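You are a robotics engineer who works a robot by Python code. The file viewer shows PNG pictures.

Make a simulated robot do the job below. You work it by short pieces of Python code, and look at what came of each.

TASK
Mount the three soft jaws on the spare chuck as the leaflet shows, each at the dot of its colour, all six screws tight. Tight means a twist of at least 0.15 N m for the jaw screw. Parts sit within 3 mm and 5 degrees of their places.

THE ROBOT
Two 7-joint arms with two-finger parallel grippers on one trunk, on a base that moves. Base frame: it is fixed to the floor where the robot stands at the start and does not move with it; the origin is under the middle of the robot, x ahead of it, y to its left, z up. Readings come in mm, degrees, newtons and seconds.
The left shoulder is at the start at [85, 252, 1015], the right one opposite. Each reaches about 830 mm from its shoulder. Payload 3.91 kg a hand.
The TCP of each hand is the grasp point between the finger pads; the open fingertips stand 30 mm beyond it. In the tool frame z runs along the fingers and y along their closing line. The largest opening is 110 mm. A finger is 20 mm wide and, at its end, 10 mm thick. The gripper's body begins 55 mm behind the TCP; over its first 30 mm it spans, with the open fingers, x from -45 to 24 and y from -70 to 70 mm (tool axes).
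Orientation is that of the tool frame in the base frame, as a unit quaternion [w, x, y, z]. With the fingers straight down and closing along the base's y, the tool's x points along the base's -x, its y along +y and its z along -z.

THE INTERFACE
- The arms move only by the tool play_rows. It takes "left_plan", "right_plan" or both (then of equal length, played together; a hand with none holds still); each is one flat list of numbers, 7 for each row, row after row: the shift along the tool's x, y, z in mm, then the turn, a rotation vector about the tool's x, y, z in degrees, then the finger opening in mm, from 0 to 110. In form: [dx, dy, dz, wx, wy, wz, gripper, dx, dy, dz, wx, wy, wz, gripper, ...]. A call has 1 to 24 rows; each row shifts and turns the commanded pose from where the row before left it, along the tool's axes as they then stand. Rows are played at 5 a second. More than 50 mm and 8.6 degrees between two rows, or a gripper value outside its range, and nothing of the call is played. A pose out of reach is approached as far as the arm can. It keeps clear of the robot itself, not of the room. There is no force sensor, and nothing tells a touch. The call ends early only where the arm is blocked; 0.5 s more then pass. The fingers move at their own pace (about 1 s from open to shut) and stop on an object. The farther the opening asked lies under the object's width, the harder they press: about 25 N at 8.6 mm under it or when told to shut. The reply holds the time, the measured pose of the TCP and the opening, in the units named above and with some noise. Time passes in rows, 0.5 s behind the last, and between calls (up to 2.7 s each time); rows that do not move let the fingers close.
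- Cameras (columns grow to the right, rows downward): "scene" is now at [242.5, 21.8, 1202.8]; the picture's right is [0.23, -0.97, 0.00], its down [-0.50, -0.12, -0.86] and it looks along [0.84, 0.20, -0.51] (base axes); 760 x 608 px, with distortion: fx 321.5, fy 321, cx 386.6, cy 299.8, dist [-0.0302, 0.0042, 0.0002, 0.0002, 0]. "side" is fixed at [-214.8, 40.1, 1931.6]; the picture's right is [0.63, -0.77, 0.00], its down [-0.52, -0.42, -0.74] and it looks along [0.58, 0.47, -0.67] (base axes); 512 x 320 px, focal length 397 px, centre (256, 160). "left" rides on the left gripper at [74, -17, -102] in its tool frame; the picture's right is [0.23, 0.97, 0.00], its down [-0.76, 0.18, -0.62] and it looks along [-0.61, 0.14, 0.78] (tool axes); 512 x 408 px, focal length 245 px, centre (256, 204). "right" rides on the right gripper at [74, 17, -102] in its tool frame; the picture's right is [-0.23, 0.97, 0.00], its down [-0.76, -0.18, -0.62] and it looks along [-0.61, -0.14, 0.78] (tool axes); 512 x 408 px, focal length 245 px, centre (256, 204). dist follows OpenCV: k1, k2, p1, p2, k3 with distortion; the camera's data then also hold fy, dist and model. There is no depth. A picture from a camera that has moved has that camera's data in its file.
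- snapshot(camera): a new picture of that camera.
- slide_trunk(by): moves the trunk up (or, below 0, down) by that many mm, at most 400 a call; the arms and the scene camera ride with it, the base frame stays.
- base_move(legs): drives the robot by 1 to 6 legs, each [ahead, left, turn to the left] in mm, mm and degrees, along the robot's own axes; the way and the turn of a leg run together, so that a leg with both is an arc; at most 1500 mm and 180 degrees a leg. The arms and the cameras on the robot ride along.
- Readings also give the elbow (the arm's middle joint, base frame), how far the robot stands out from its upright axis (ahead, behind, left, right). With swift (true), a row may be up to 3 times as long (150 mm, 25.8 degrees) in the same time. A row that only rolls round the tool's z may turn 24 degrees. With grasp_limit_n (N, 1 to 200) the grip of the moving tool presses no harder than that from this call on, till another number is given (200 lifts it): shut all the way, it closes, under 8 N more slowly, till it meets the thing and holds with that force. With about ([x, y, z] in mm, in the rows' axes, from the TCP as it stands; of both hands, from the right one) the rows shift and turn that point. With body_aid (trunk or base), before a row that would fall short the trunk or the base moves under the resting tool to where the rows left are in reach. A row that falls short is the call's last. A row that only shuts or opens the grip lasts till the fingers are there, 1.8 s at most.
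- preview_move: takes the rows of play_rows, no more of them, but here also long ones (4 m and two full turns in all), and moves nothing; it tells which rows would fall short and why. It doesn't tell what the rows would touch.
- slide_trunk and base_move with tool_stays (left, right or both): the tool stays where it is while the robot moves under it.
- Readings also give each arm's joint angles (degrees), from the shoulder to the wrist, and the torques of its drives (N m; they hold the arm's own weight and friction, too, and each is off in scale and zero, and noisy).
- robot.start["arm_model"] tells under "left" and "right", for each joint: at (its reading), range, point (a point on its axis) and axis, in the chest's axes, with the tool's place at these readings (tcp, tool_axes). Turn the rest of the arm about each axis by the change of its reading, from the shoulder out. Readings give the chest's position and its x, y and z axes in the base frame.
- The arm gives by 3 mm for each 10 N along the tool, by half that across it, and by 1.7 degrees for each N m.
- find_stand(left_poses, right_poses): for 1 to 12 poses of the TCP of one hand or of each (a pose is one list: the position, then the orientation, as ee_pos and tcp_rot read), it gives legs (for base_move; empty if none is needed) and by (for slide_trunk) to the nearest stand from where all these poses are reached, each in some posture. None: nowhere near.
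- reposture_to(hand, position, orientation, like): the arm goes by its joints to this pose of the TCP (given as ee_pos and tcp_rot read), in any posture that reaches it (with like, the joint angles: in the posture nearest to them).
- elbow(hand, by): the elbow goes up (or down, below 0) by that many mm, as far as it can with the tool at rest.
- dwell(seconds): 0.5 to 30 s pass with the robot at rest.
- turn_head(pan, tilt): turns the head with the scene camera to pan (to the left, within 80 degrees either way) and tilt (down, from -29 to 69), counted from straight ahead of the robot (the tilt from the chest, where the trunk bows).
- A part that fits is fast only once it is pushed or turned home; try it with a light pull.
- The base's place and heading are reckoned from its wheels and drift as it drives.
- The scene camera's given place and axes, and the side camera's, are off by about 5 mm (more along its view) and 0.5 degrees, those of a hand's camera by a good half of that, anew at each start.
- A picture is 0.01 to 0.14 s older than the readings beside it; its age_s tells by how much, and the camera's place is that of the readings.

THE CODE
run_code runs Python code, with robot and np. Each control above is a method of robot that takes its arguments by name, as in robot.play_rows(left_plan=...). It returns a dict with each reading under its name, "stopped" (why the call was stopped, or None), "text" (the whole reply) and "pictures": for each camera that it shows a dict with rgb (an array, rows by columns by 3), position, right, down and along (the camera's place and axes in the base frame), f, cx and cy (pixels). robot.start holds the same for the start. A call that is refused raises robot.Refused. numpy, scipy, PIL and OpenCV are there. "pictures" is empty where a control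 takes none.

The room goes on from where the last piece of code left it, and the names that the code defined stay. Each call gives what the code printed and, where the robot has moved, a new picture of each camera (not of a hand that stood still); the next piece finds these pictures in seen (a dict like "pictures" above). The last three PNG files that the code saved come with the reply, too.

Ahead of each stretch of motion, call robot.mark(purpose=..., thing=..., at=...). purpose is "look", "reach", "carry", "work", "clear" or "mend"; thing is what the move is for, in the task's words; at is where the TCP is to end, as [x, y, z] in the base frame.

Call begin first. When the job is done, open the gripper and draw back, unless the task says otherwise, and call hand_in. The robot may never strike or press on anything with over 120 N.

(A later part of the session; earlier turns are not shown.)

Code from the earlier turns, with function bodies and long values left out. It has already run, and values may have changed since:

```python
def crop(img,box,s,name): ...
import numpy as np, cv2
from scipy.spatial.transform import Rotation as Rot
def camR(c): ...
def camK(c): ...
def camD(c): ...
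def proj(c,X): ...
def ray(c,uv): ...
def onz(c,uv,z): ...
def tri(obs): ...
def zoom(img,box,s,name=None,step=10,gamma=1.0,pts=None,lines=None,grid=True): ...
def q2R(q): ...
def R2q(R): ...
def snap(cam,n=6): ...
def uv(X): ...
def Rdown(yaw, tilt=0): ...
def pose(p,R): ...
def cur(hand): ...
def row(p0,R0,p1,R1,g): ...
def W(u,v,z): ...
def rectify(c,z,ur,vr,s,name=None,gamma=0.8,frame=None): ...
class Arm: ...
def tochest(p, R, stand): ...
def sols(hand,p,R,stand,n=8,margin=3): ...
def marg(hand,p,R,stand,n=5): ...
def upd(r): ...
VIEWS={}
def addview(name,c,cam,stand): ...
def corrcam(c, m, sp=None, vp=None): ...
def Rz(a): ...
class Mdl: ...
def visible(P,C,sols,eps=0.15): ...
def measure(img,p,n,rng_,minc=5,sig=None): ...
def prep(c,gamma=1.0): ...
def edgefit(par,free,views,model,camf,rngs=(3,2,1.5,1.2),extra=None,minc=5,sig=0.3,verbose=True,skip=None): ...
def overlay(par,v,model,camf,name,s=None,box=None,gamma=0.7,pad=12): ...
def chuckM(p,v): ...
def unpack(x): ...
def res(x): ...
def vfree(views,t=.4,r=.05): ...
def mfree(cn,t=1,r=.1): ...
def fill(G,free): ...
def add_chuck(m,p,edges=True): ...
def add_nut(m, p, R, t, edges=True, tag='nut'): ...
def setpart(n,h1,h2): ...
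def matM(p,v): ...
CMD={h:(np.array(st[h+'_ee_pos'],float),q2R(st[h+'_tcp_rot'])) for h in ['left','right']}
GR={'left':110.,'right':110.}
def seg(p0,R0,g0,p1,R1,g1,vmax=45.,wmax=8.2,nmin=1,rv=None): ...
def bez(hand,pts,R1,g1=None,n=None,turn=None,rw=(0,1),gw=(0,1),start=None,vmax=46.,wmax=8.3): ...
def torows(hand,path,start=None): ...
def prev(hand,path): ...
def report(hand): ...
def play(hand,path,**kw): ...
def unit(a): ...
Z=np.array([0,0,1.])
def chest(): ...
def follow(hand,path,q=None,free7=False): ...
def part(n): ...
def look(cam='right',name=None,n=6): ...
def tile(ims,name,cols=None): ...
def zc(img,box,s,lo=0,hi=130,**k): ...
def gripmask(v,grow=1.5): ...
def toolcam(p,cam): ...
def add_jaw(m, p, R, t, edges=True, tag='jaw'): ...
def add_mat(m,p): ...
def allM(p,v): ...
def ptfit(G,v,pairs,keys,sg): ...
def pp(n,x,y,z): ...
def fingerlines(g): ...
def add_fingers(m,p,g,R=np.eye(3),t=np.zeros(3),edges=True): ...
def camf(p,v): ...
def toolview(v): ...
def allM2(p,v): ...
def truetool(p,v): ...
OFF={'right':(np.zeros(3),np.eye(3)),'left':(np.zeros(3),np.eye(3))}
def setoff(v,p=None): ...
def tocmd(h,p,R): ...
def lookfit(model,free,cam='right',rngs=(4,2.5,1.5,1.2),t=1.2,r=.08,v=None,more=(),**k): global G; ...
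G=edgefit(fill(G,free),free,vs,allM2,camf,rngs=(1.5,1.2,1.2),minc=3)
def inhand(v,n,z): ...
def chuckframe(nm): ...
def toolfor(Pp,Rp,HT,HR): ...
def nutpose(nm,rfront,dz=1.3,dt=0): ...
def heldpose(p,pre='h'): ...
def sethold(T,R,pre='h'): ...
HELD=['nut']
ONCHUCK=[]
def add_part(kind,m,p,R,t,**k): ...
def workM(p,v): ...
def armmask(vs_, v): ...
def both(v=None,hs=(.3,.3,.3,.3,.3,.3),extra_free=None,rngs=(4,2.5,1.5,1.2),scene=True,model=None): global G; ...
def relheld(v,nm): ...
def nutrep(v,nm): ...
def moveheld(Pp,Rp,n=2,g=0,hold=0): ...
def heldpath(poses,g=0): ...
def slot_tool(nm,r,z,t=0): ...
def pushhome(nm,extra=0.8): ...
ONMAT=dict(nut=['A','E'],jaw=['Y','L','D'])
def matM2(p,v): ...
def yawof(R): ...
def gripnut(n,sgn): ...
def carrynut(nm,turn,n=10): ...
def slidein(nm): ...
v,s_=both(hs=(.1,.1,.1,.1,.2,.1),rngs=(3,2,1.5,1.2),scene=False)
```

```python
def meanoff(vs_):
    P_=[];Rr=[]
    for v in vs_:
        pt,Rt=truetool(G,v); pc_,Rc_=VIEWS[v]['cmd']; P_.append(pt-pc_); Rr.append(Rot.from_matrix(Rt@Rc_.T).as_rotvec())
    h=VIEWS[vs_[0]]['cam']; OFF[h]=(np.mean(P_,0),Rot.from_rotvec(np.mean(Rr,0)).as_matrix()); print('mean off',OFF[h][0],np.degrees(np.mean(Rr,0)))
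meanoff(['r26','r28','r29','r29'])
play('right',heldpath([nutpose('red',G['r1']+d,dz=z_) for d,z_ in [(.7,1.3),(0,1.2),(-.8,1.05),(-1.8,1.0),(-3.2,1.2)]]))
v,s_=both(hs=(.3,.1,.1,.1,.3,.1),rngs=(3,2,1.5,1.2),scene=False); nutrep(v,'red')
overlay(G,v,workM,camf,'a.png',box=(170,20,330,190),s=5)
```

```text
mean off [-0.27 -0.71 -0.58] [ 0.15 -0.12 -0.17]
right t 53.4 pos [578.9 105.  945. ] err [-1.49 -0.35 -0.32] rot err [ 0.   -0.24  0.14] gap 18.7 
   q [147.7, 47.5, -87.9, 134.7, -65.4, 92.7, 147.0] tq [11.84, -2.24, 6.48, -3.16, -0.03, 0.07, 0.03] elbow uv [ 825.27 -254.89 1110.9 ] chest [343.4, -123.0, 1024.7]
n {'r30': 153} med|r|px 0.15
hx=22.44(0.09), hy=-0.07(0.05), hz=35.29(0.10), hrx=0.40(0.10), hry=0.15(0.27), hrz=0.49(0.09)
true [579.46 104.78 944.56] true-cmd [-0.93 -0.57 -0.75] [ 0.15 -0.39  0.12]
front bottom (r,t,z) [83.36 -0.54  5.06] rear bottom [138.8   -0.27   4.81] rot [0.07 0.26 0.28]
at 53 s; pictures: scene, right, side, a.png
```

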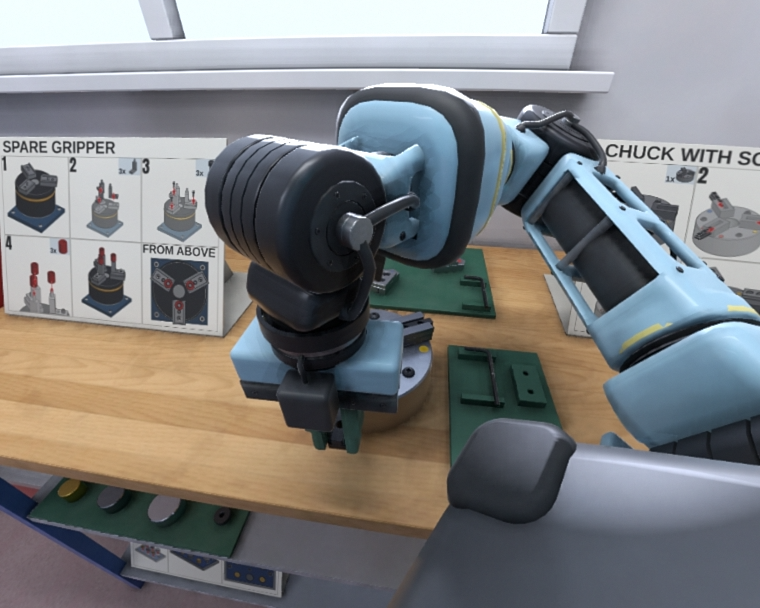

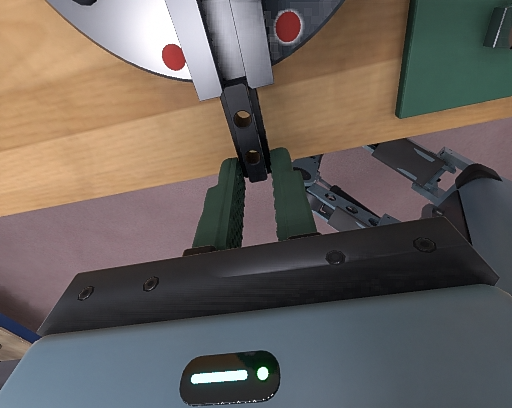

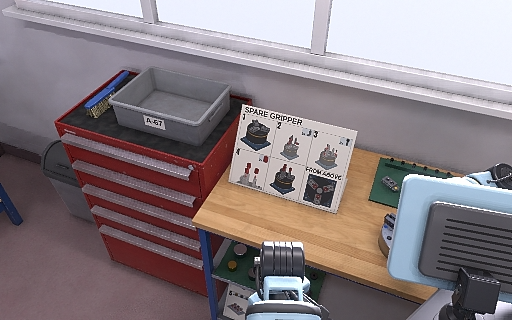

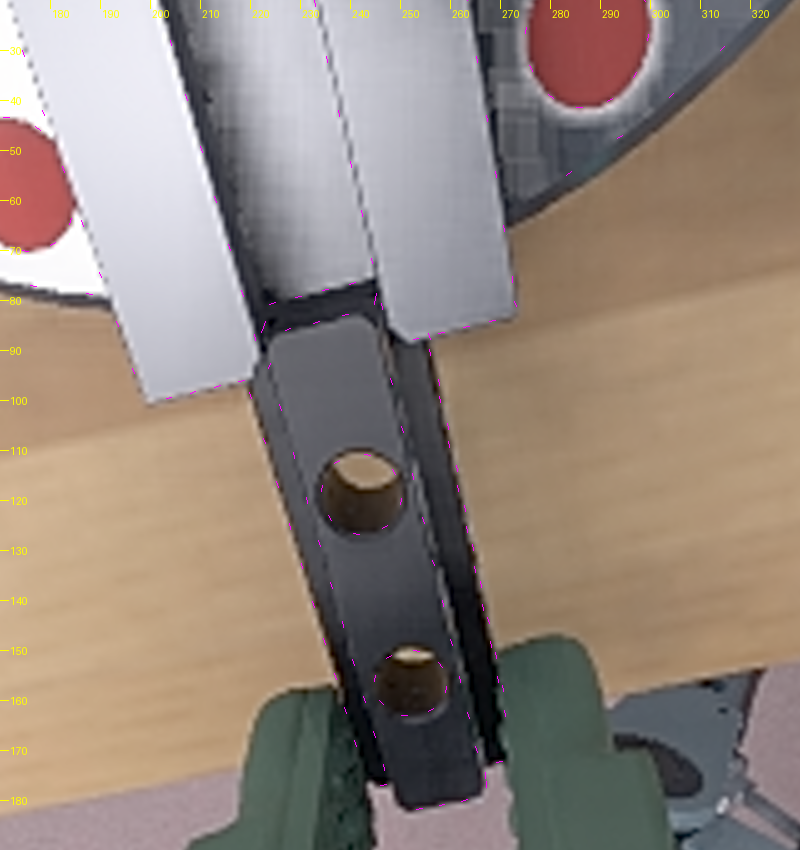

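```python
meanoff(['r28','r29','r30','r30'])
robot.mark(purpose='work',thing='T-nut into the red slot',at=[float(x) for x in toolfor(*nutpose('red',48),*heldpose(G))[0]])
play('right',heldpath([nutpose('red',r_,dz=1.35,dt=-.1) for r_ in (80,75,69,63,57,51.5,48.2)]))
v,s_=both(hs=(.5,.2,.3,.3,.5,.3),rngs=(3,2,1.5,1.2),scene=False); nutrep(v,'red')
overlay(G,v,workM,camf,'a.png',box=(170,20,330,190),s=5)
```

```text
mean off [-0.53 -0.75 -0.59] [ 0.18 -0.26 -0.03]
right t 55.2 pos [613.2 114.4 944.4] err [-0.85 -0.49 -1.06] rot err [-0.01 -0.03  0.27] gap 18.7 
   q [146.3, 53.1, -87.9, 132.6, -66.8, 95.2, 139.9] tq [10.94, -2.09, 5.89, -3.34, -0.28, 0.21, -0.08] elbow uv [ 839.   -280.27 1094.1 ] chest [343.1, -123.3, 1024.7]
n {'r31': 186} med|r|px 0.19
hx=22.42(0.13), hy=-0.01(0.09), hz=35.25(0.25), hrx=0.43(0.28), hry=0.18(0.41), hrz=0.64(0.20)
true [613.46 114.15 944.65] true-cmd [-0.59 -0.73 -0.82] [ 0.09 -0.05  0.15]
front bottom (r,t,z) [48.4  -0.13  4.78] rear bottom [103.83  -0.1    4.98] rot [ 0.   -0.2   0.03]
at 55 s; pictures: scene, right, side, a.png
```

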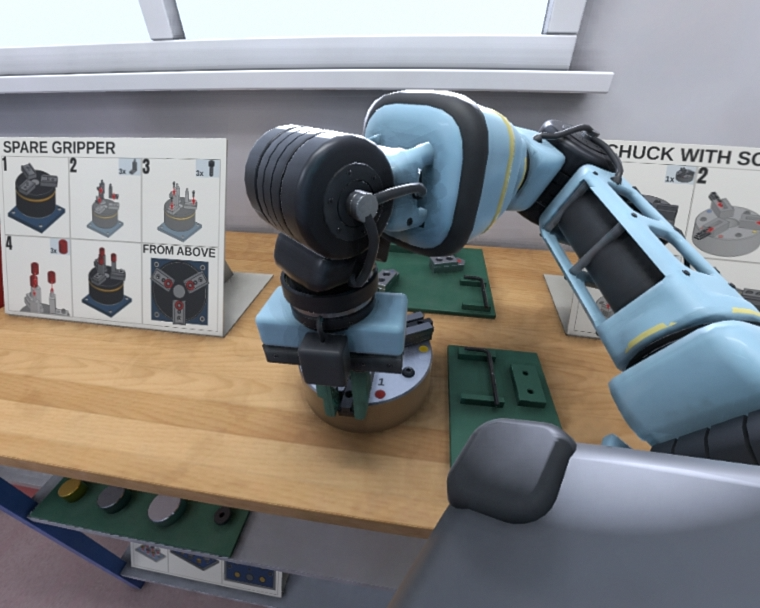

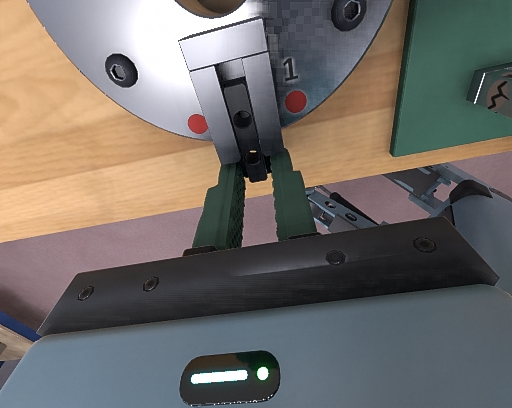

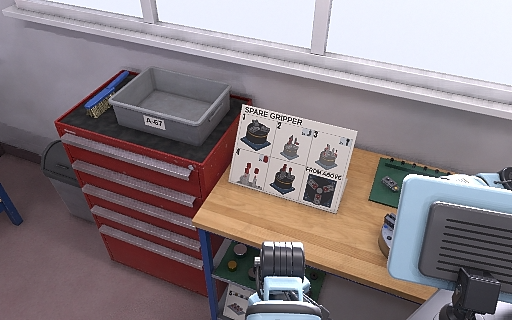

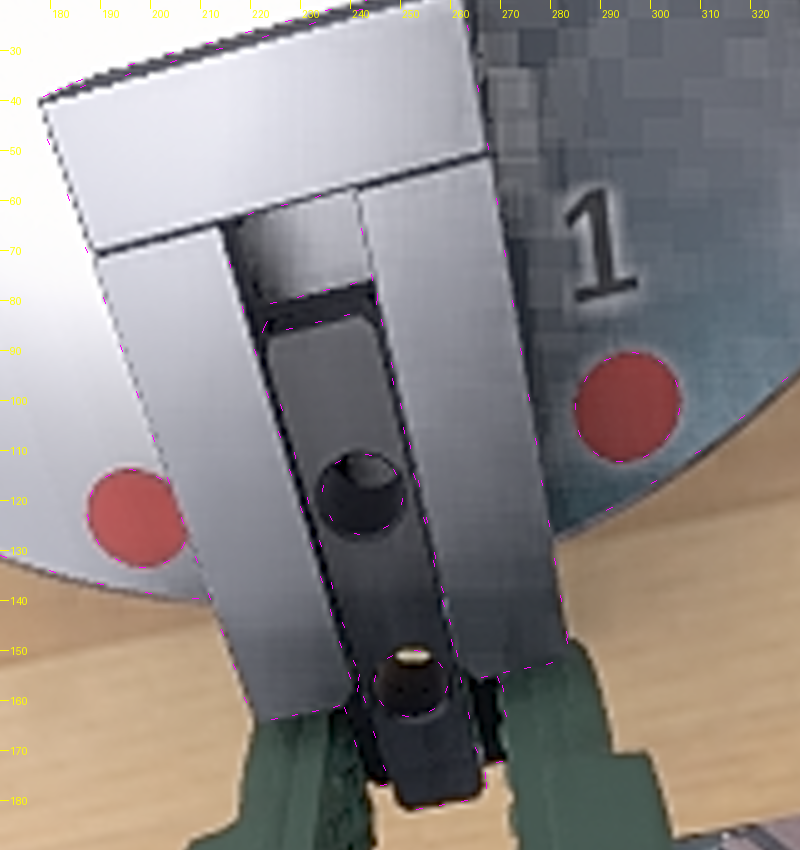

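```python
pushhome('red',1.2)
```

```text
right t 58.1 pos [609.5 111.7 943.6] err [-0.82 -2.02 -0.59] rot err [0.04 0.29 0.13] gap 2.8 
   q [146.8, 52.7, -88.7, 133.5, -67.3, 94.1, 141.7] tq [11.24, -1.32, 6.44, -4.26, -0.67, 0.66, -0.09] elbow uv [ 835.05 -283.37 1099.4 ] chest [341.2, -125.0, 1025.0]
n {'r32': 169} med|r|px 0.19
nrr=65.82(0.12), nrt=0.32(0.10), nrz=4.62(0.41), nra=-0.11(0.26)
true [608.82 112.54 943.02] true-cmd [-1.5  -1.18 -1.17] [-0.05  0.11  0.05]
tcp in slot frame [103.2    0.18  38.65] nut front 38.122024173039456 slot end 37.96455401761927
at 58 s; pictures: scene, right, side, a.png
```

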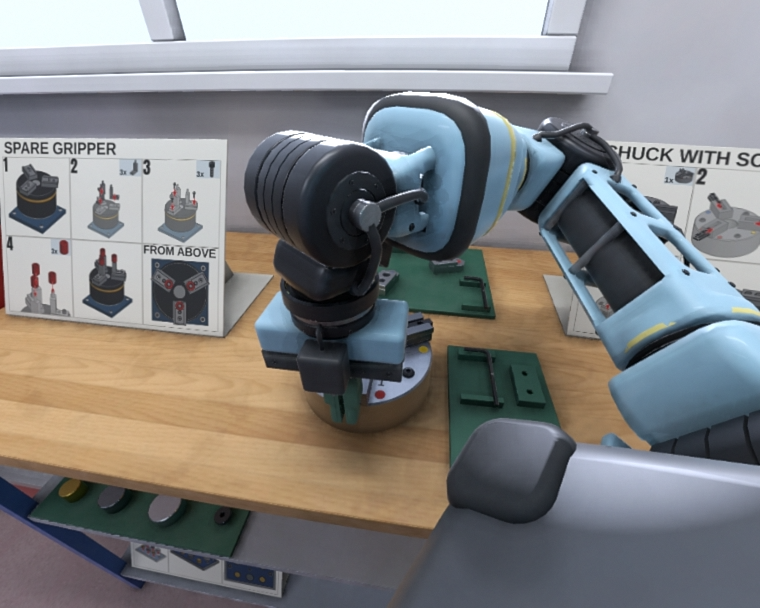

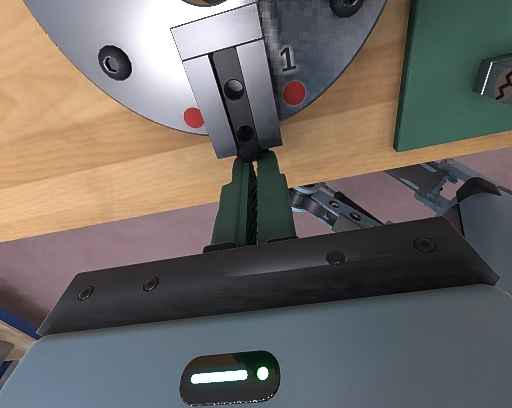

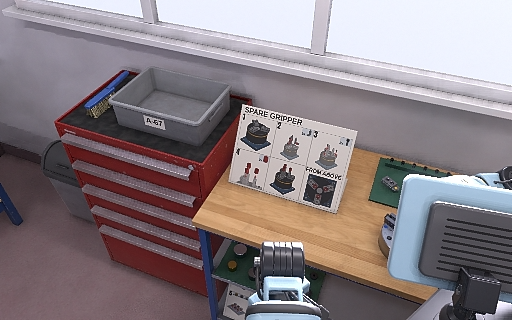

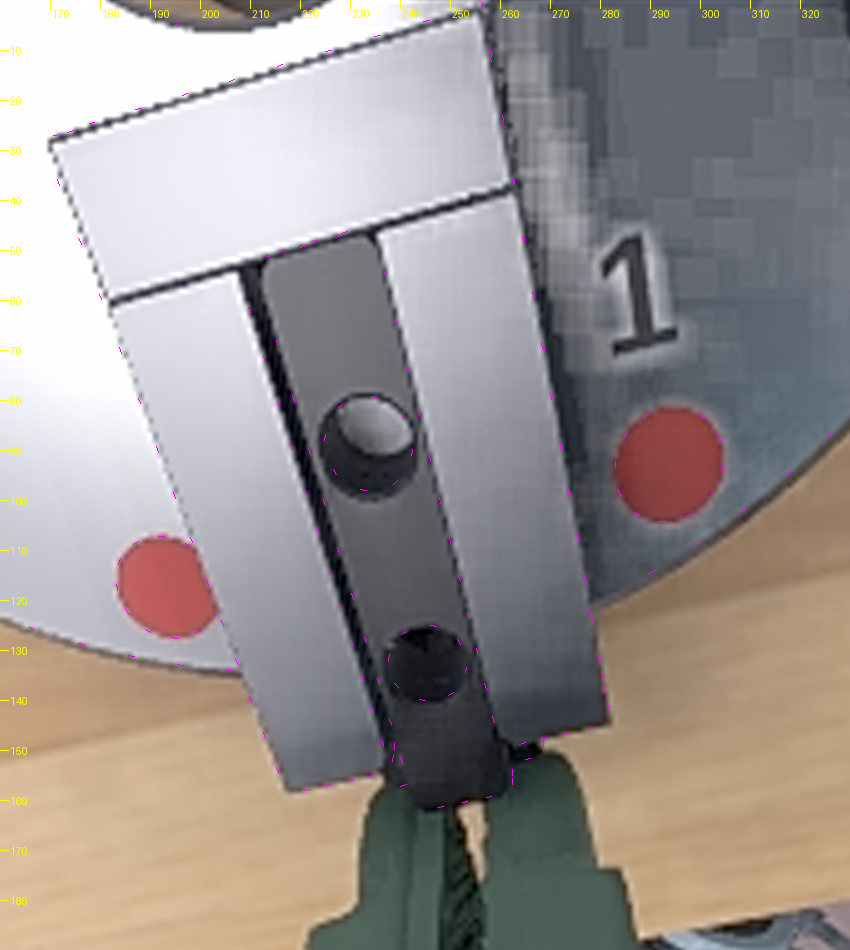

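```python
def jawgrip(n,flip=False): return part(n)[0]+2*unit(G[n+'a']),G[n+'a']+(180 if flip else 0)
gD,yw=jawgrip('D'); zj=G['jz']+G['jh2']-11+30
robot.mark(purpose='reach',thing='red soft jaw',at=[float(x) for x in gD+Z*zj])
OFF['right']=(np.array([-.3,-.1,-1.5]),np.eye(3))
p,R=tocmd('right',gD+Z*(zj+26),Rdown(yw)); p0=CMD['right'][0]; o=unit(G['ca']+180)
path=[(p0+o*5+Z*4,CMD['right'][1],3),(p0+o*7+Z*28,CMD['right'][1],6)]
path+=bez('right',[p0+Z*75,p+Z*80,p],R,46,turn=yw-yawof(CMD['right'][1]),rw=(0,.95),start=path[-1],wmax=8.5)
print(len(path),prev('right',path)); print([ (q.round(0),round(e,1)) for q,e,_ in follow('right',path)[-1:]])
play('right',path)
v=lookfit(matM2,{'Dx':(None,1),'Dy':(None,1),'Da':(None,1)})
overlay(G,v,matM2,camf,'a.png',box=(100,0,420,240),gamma=.6)
```

```text
16 every row is in reach
[(array([139.,  79., -88.,  79., -90., 105., -50.]), np.float64(0.0))]
right t 61.9 pos [1022.9  117.3  929.1] err [ 1.12 -0.86  0.27] rot err [-0.   -0.26  0.05] gap 46.5 
   q [134.8, 79.0, -84.1, 80.1, -91.0, 105.6, -49.5] tq [11.26, -2.74, 8.16, 0.17, 0.03, 0.04, 0.07] elbow uv [ 839.47 -422.54 1037.1 ] chest [340.8, -124.1, 1027.9]
n {'r33': 149} med|r|px 0.18
Dx=1020.83(0.15), Dy=120.13(0.29), Da=-54.09(0.17), _r33_0=0.70(0.29), _r33_1=-0.75(0.35), _r33_2=-0.51(0.29), _r33_3=-0.07(0.07), _r33_4=0.03(0.07), _r33_5=-0.02(0.07)
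true [1022.5   118.69  928.84] true-cmd [0.72 0.53 0.01] [ 0.23 -0.17  0.11]
at 62 s; pictures: scene, right, side, a.png
```

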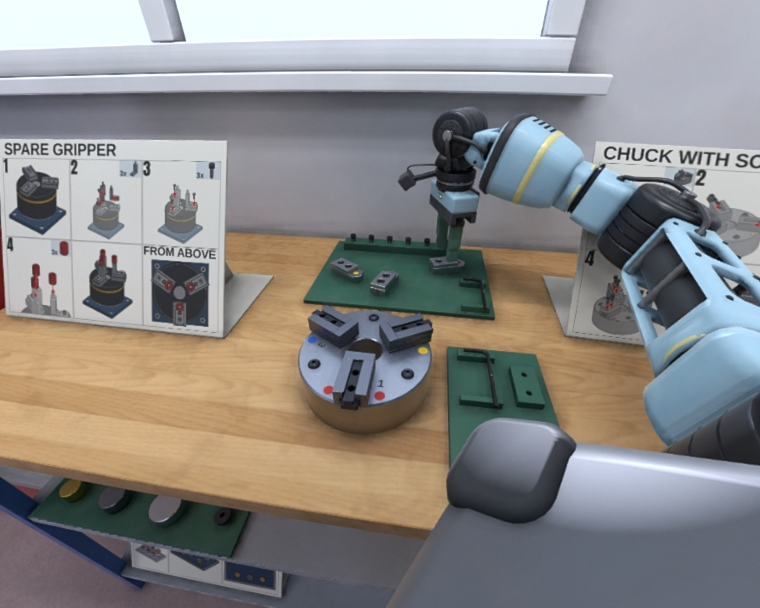

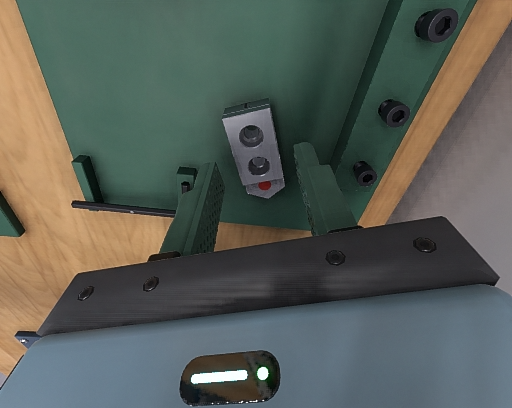

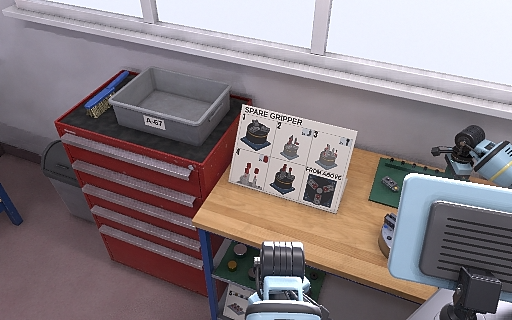

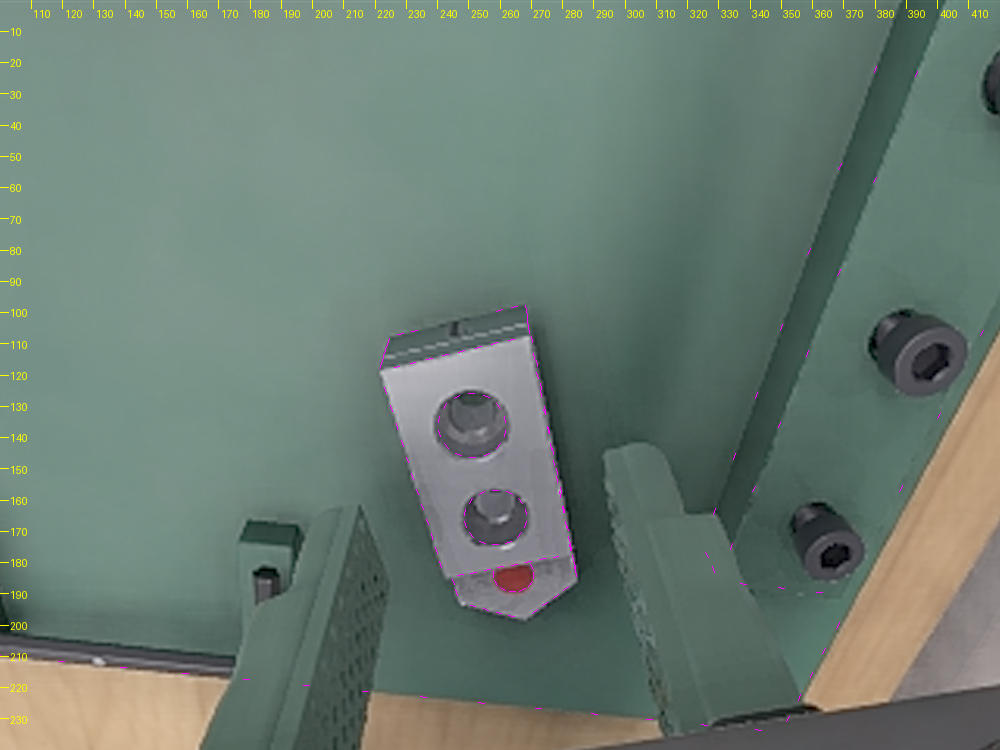

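```python
def gripjaw(n,flip=False):
    g,yw=jawgrip(n,flip); zj=G['jz']+G['jh2']-11+30
    o_,Ro=OFF['right']; OFF['right']=(0.6*o_+0.4*np.array([0,0,-1.]),Rot.from_rotvec(0.4*Rot.from_matrix(Ro).as_rotvec()).as_matrix())
    p,R=tocmd('right',g+Z*zj,Rdown(yw)); go=GR['right']
    play('right',[(p+Z*13,R,go),(p+Z*4,R,go-3),(p,R,go-6),(p,R,go-6),(p,R,0)])
    v=lookfit(matM2,{n+'x':(None,1),n+'y':(None,1),n+'a':(None,1)})
    T,R=inhand(v,n,G['jz']); print('in hand',T,R.round(3)); sethold(T,R); HELD[0]='jaw'
    overlay(G,v,matM2,camf,'a.png',box=(180,80,340,230),gamma=.7); ONMAT['jaw'].remove(n)
gripjaw('D')
```

```text
right t 63.4 pos [1021.4  117.5  900.6] err [-0.17 -0.69 -1.13] rot err [-0.11  0.04  0.24] gap 29.7 
   q [131.6, 79.9, -85.0, 81.1, -90.5, 101.9, -49.2] tq [10.73, -2.0, 8.31, -0.06, 0.02, 0.02, -0.05] elbow uv [ 833.96 -423.19 1028.2 ] chest [340.9, -124.0, 1027.9]
n {'r34': 110} med|r|px 0.20
Dx=1021.39(0.19), Dy=119.80(0.33), Da=-54.35(0.19), _r34_0=2.16(0.28), _r34_1=-1.32(0.33), _r34_2=0.39(0.36), _r34_3=-0.04(0.07), _r34_4=-0.02(0.07), _r34_5=-0.02(0.07)
true [1022.39  118.62  900.89] true-cmd [ 0.82  0.43 -0.84] [0.06 0.15 0.1 ]
in hand [ 1.48  0.02 39.8 ] [[-1.   -0.01  0.  ]
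 [-0.01  1.   -0.  ]
 [-0.   -0.   -1.  ]]
at 63 s; pictures: scene, right, side, a.png
```

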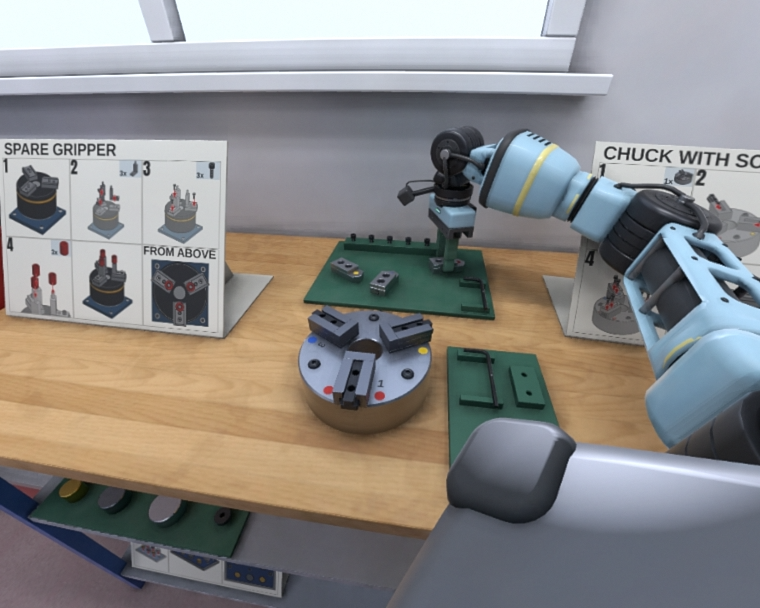

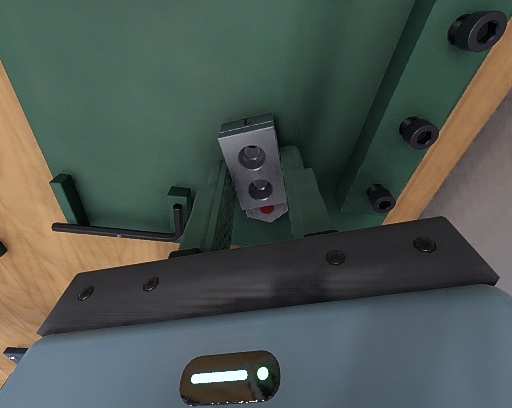

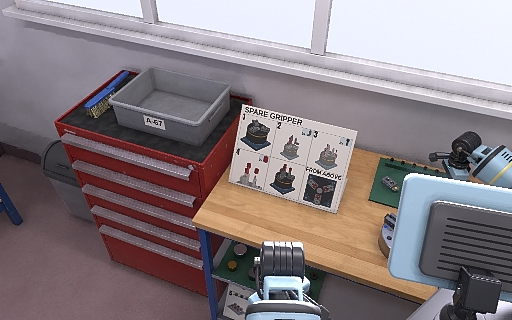

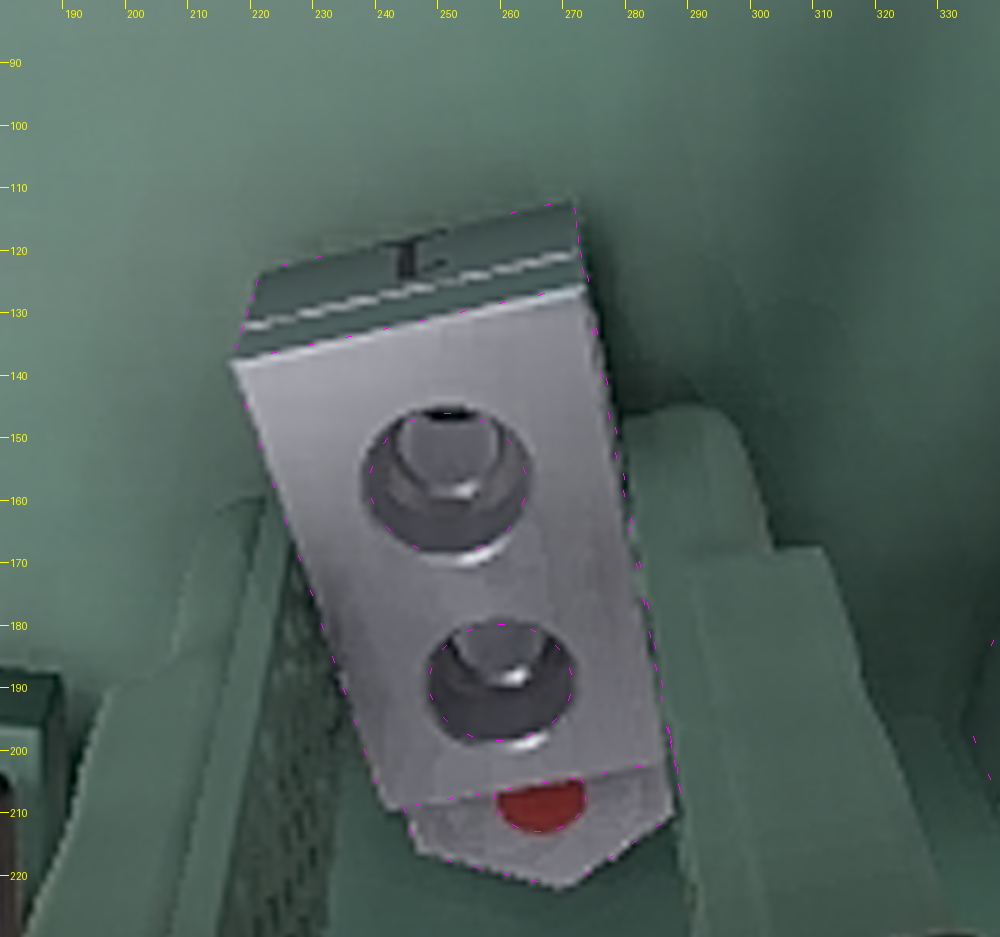

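```python
def jawpose(nm,dz,dr=0,dt=0):
    o,Rc=chuckframe(nm); return o+Rc@np.array([G['n'+nm[0]+'r']+dr,dt,G['H']+dz]),Rc@Rz(180)
def jawrep(v,nm):
    P_,Rr=relheld(v,nm); print('jaw (r,t,z above master)',P_-[0,0,G['H']],'nut r,t',round(G['n'+nm[0]+'r'],2),round(G['n'+nm[0]+'t'],2),'rot',Rot.from_matrix(Rr@Rz(180)).as_rotvec(degrees=True))
def carryjaw(nm,turn,n=11,mid=None):
    T,R=heldpose(G); pt,Rt=toolfor(*jawpose(nm,9),T,R); pe,_=toolfor(*jawpose(nm,0),T,R)
    robot.mark(purpose='carry',thing=nm+' soft jaw',at=[float(x) for x in pe])
    OFF['right']=(np.array([-.5,-.4,-1.3]),np.eye(3))
    p,R=tocmd('right',pt,Rt); p0=CMD['right'][0]
    path=bez('right',[p0+Z*140,p+Z*75,p+Z*6],R,turn=turn,rw=(.1,.9),n=n)+[(p,R,0)]
    print(len(path),prev('right',path)); print([ (q.round(0),round(e,1)) for q,e,_ in follow('right',path)[-1:]])
    return path
G['jr']=7.2
path=carryjaw('red',70); play('right',path)
v,s_=both(hs=(.5,.3,.4,.4,.7,.3)); jawrep(v,'red')
tile([overlay(G,v,workM,camf,None,box=(160,50,360,240),s=4.5),overlay(G,s_,workM,camf,None,box=(310,340,400,430),s=9.5)],'a.png')
```

```text
13 every row is in reach
[(array([152.,  57., -91., 128., -64.,  98., -48.]), np.float64(0.0))]
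right t 66.3 pos [645.7 122.2 974.6] err [-0.99 -1.61 -1.84] rot err [-0.03  0.04  0.13] gap 29.7 
   q [147.4, 56.6, -85.4, 128.1, -65.3, 100.4, -46.4] tq [12.07, -2.47, 7.62, -3.33, 0.01, -0.03, -0.07] elbow uv [ 838.27 -304.06 1099.  ] chest [340.7, -124.6, 1027.4]
n {'r35': 215, 's36': 308} med|r|px 0.15
hx=1.53(0.15), hy=0.06(0.09), hz=39.67(0.22), hrx=0.22(0.28), hry=-0.08(0.19), hrz=-0.07(0.14)
true [645.1  122.8  974.73] true-cmd [-1.59 -1.01 -1.71] [0.09 0.06 0.19]
jaw (r,t,z above master) [67.11  0.18  8.72] nut r,t 65.82 0.32 rot [0.12 0.05 0.26]
at 66 s; pictures: scene, right, side, a.png
```

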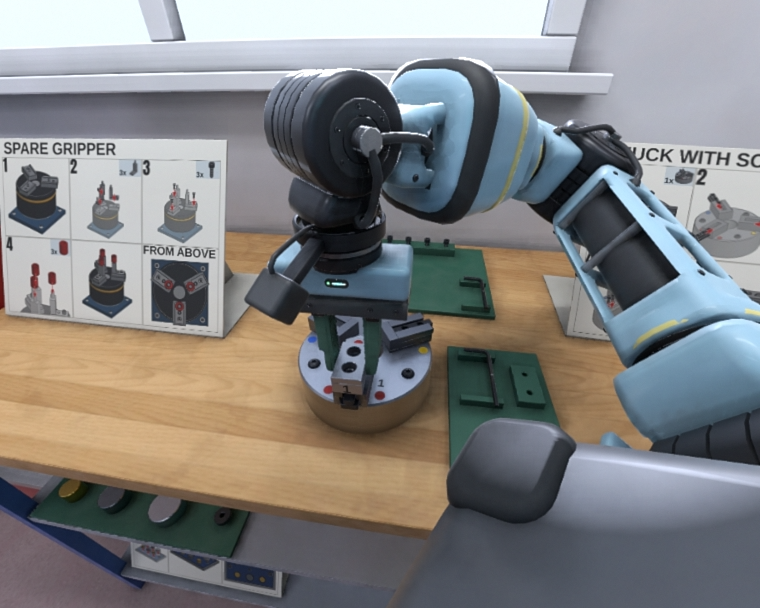

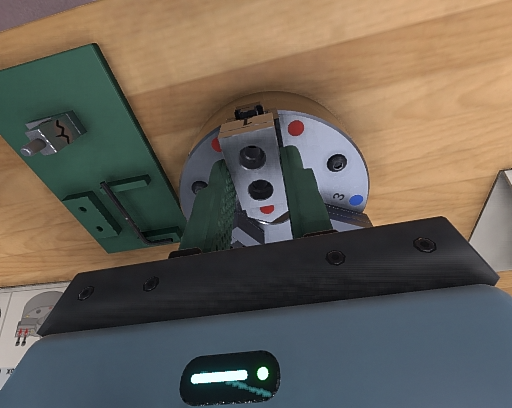

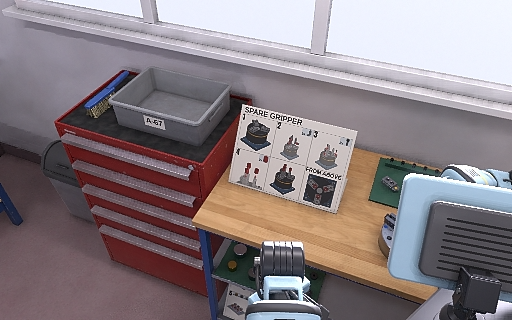

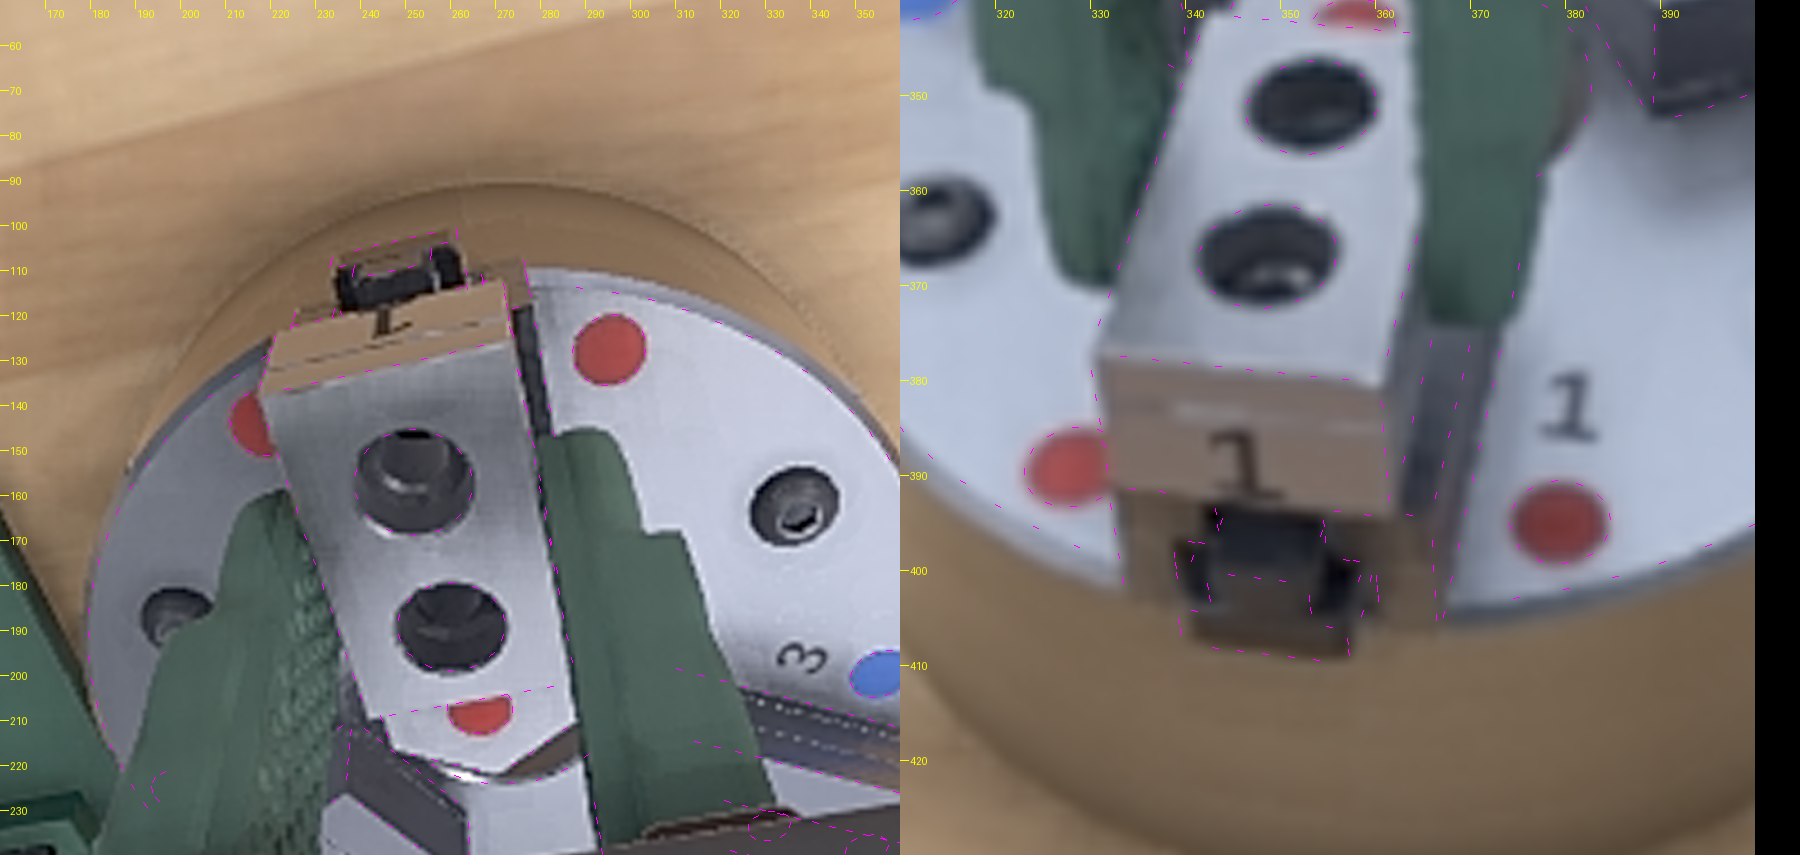

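```python
def softoff(v,prior,w=0.65):
    setoff(v); o_,Ro=OFF['right']; OFF['right']=(w*o_+(1-w)*np.array(prior,float),Rot.from_rotvec(.5*Rot.from_matrix(Ro).as_rotvec()).as_matrix())
softoff(v,[-.7,-.7,-1.2])
play('right',heldpath([jawpose('red',z_,dt=.1) for z_ in (6,4,2.5,1,-.3,-.8)]))
v,s_=both(hs=(.3,.2,.3,.3,.5,.3),rngs=(3,2,1.5,1.2)); jawrep(v,'red')
tile([overlay(G,v,workM,camf,None,box=(160,50,360,240),s=4.5),overlay(G,s_,workM,camf,None,box=(310,340,400,430),s=9.5)],'a.png')
```

```text
true [645.1  122.8  974.73] true-cmd [-1.59 -1.01 -1.71] [0.09 0.06 0.19]
right t 67.6 pos [647.6 123.  967.1] err [-0.06 -1.06  0.36] rot err [-0.16 -0.18  0.18] gap 29.7 
   q [146.4, 57.1, -85.7, 128.8, -66.5, 99.8, -46.5] tq [10.92, -3.24, 6.52, -2.88, -0.13, 0.08, 0.03] elbow uv [ 840.99 -305.8  1091.3 ] chest [340.5, -124.8, 1027.4]
n {'r37': 207, 's38': 271} med|r|px 0.16
hx=1.55(0.13), hy=0.04(0.08), hz=39.64(0.18), hrx=0.27(0.23), hry=-0.06(0.17), hrz=-0.15(0.14)
true [646.33 123.27 966.32] true-cmd [-1.33 -0.79 -0.42] [-0.06 -0.08  0.25]
jaw (r,t,z above master) [65.8   0.09  0.33] nut r,t 65.82 0.32 rot [0.18 0.05 0.24]
at 68 s; pictures: scene, right, side, a.png
```

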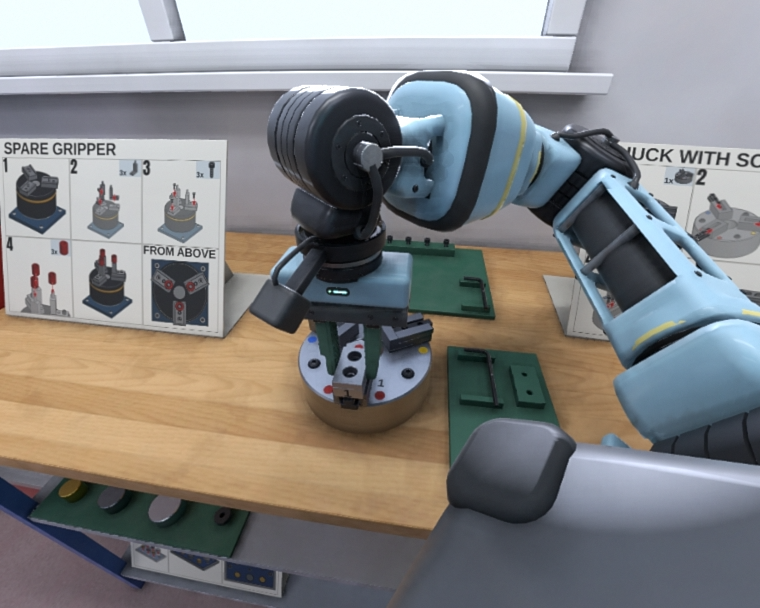

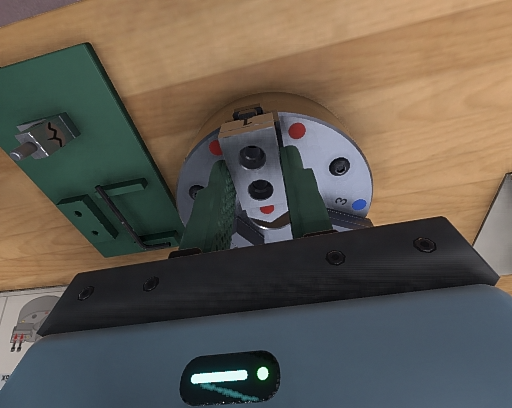

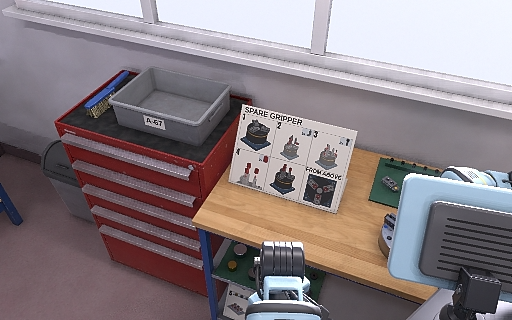

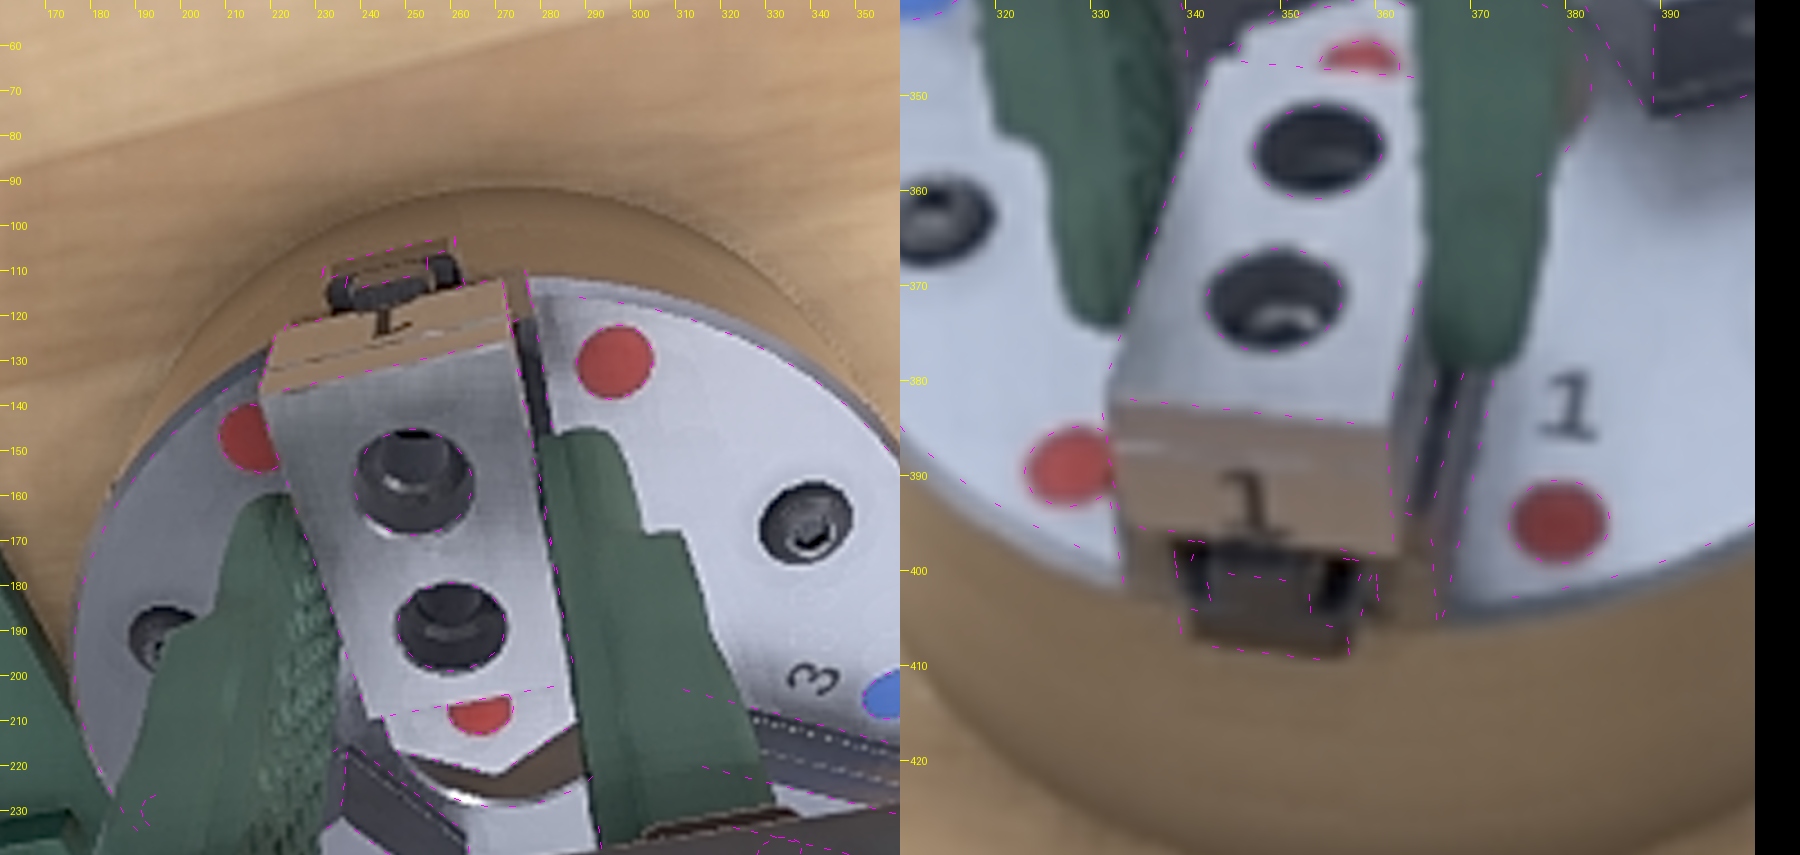

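```python
def setjaw(nm,v):
    P_,Rr=relheld(v,nm); pre='j'+nm[0]+'_'; G.update({pre+'r':P_[0],pre+'t':P_[1],pre+'z':G['H']+.2,pre+'a':0.}); ONCHUCK.append(('jaw',pre,nm)); HELD[0]=None
def release_jaw(nm):
    p0,R0=CMD['right']; robot.mark(purpose='clear',thing=nm+' soft jaw',at=[float(x) for x in p0+Z*30])
    play('right',[(p0,R0,42),(p0+Z*8,R0,44),(p0+Z*28,R0,46)])
    pre='j'+nm[0]+'_'
    return both(extra_free={pre+'r':(None,1),pre+'t':(None,1),pre+'z':(None,1),pre+'a':(0,1)},rngs=(3,2,1.5,1.2))
setjaw('red',v); v,s_=release_jaw('red')
overlay(G,v,workM,camf,'b.png',box=(160,50,360,240),s=4.5)
gY,yw=jawgrip('Y',True)
robot.mark(purpose='reach',thing='yellow soft jaw',at=[float(x) for x in gY+Z*zj])
OFF['right']=(np.array([0,0,-1.]),np.eye(3))
p,R=tocmd('right',gY+Z*(zj+26),Rdown(yw)); p0=CMD['right'][0]
path=bez('right',[p0+Z*25+(p-p0)*.2,p+Z*90,p],R,46,turn=yw-yawof(CMD['right'][1]),rw=(0,.95),wmax=8.5)
print(len(path),prev('right',path)); print([ (q.round(0),round(e,1)) for q,e,_ in follow('right',path)[-1:]])
```

```text
right t 69.1 pos [646.9 123.  993.2] err [-0.76 -1.06 -1.54] rot err [-0.16 -0.18  0.18] gap 45.7 
   q [148.6, 55.9, -83.4, 126.1, -63.2, 102.8, -46.6] tq [12.46, -3.87, 6.97, -3.27, 0.04, -0.05, 0.02] elbow uv [ 836.33 -302.85 1103.2 ] chest [340.6, -124.8, 1027.4]
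n {'r39': 328, 's40': 441} med|r|px 0.15
jr_r=65.99(0.16), jr_t=0.25(0.07), jr_z=22.68(0.23), jr_a=0.02(0.14)
true [646.3  123.22 993.75] true-cmd [-1.35 -0.84 -0.99] [-0.08 -0.05  0.27]
10 every row is in reach
[(array([ 134.,   50.,  -87.,   60.,  -90.,  102., -166.]), np.float64(0.0))]
at 69 s; pictures: scene, right, side, b.png
```

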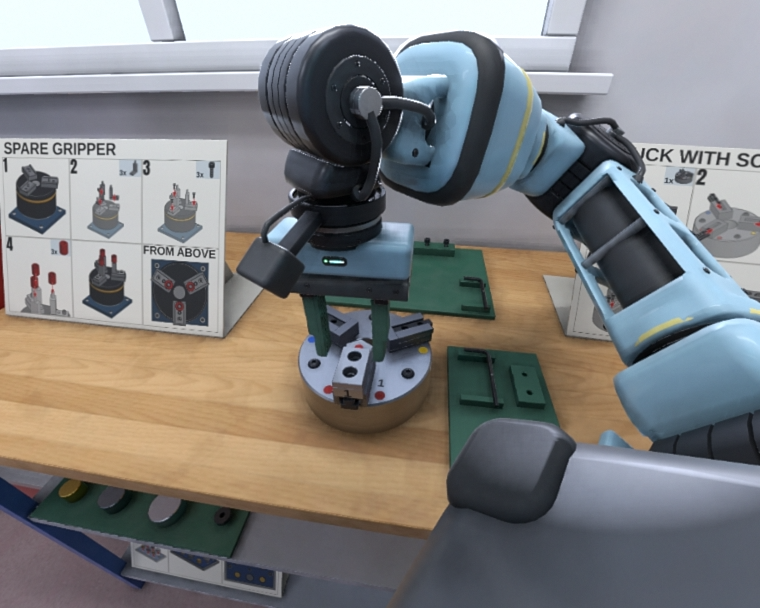

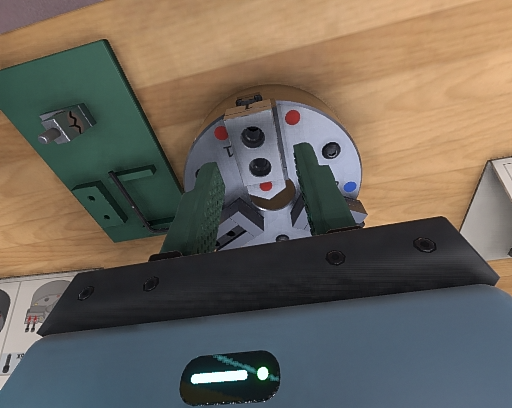

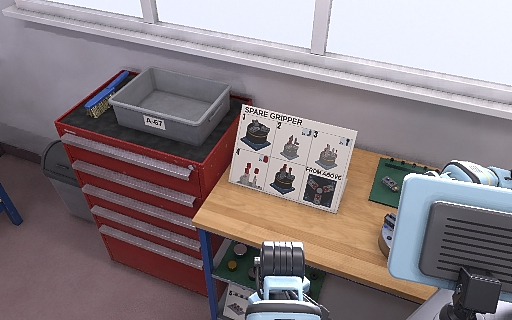

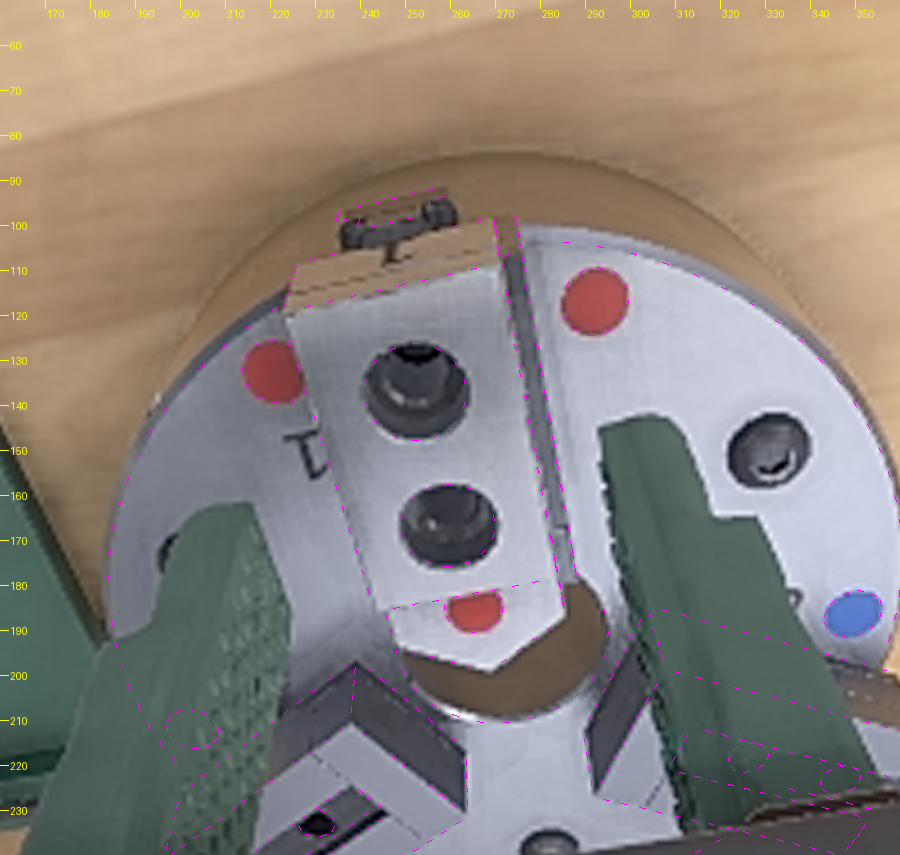

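```python
play('right',path)
v=lookfit(matM2,{'Yx':(None,1),'Yy':(None,1),'Ya':(None,1)})
overlay(G,v,matM2,camf,'a.png',box=(100,0,420,240),gamma=.6)
```

```text
right t 71.7 pos [925.1 292.3 927.1] err [-0.45 -2.39 -1.23] rot err [ 0.04 -0.25 -0.27] gap 45.7 
   q [134.8, 50.1, -88.4, 60.9, -89.1, 101.2, -165.2] tq [18.9, -1.56, 7.45, -0.14, -0.13, -0.08, 0.05] elbow uv [ 837.25 -256.38 1054.9 ] chest [340.5, -124.9, 1027.6]
n {'r41': 221} med|r|px 0.17
Yx=926.48(0.11), Yy=296.48(0.09), Ya=-108.30(0.14), _r41_0=-1.38(0.19), _r41_1=-0.46(0.23), _r41_2=0.81(0.12), _r41_3=-0.02(0.07), _r41_4=0.00(0.05), _r41_5=0.06(0.06)
true [925.99 293.97 927.34] true-cmd [ 0.44 -0.72 -0.99] [-0.09 -0.09 -0.17]
at 72 s; pictures: scene, right, side, a.png
```

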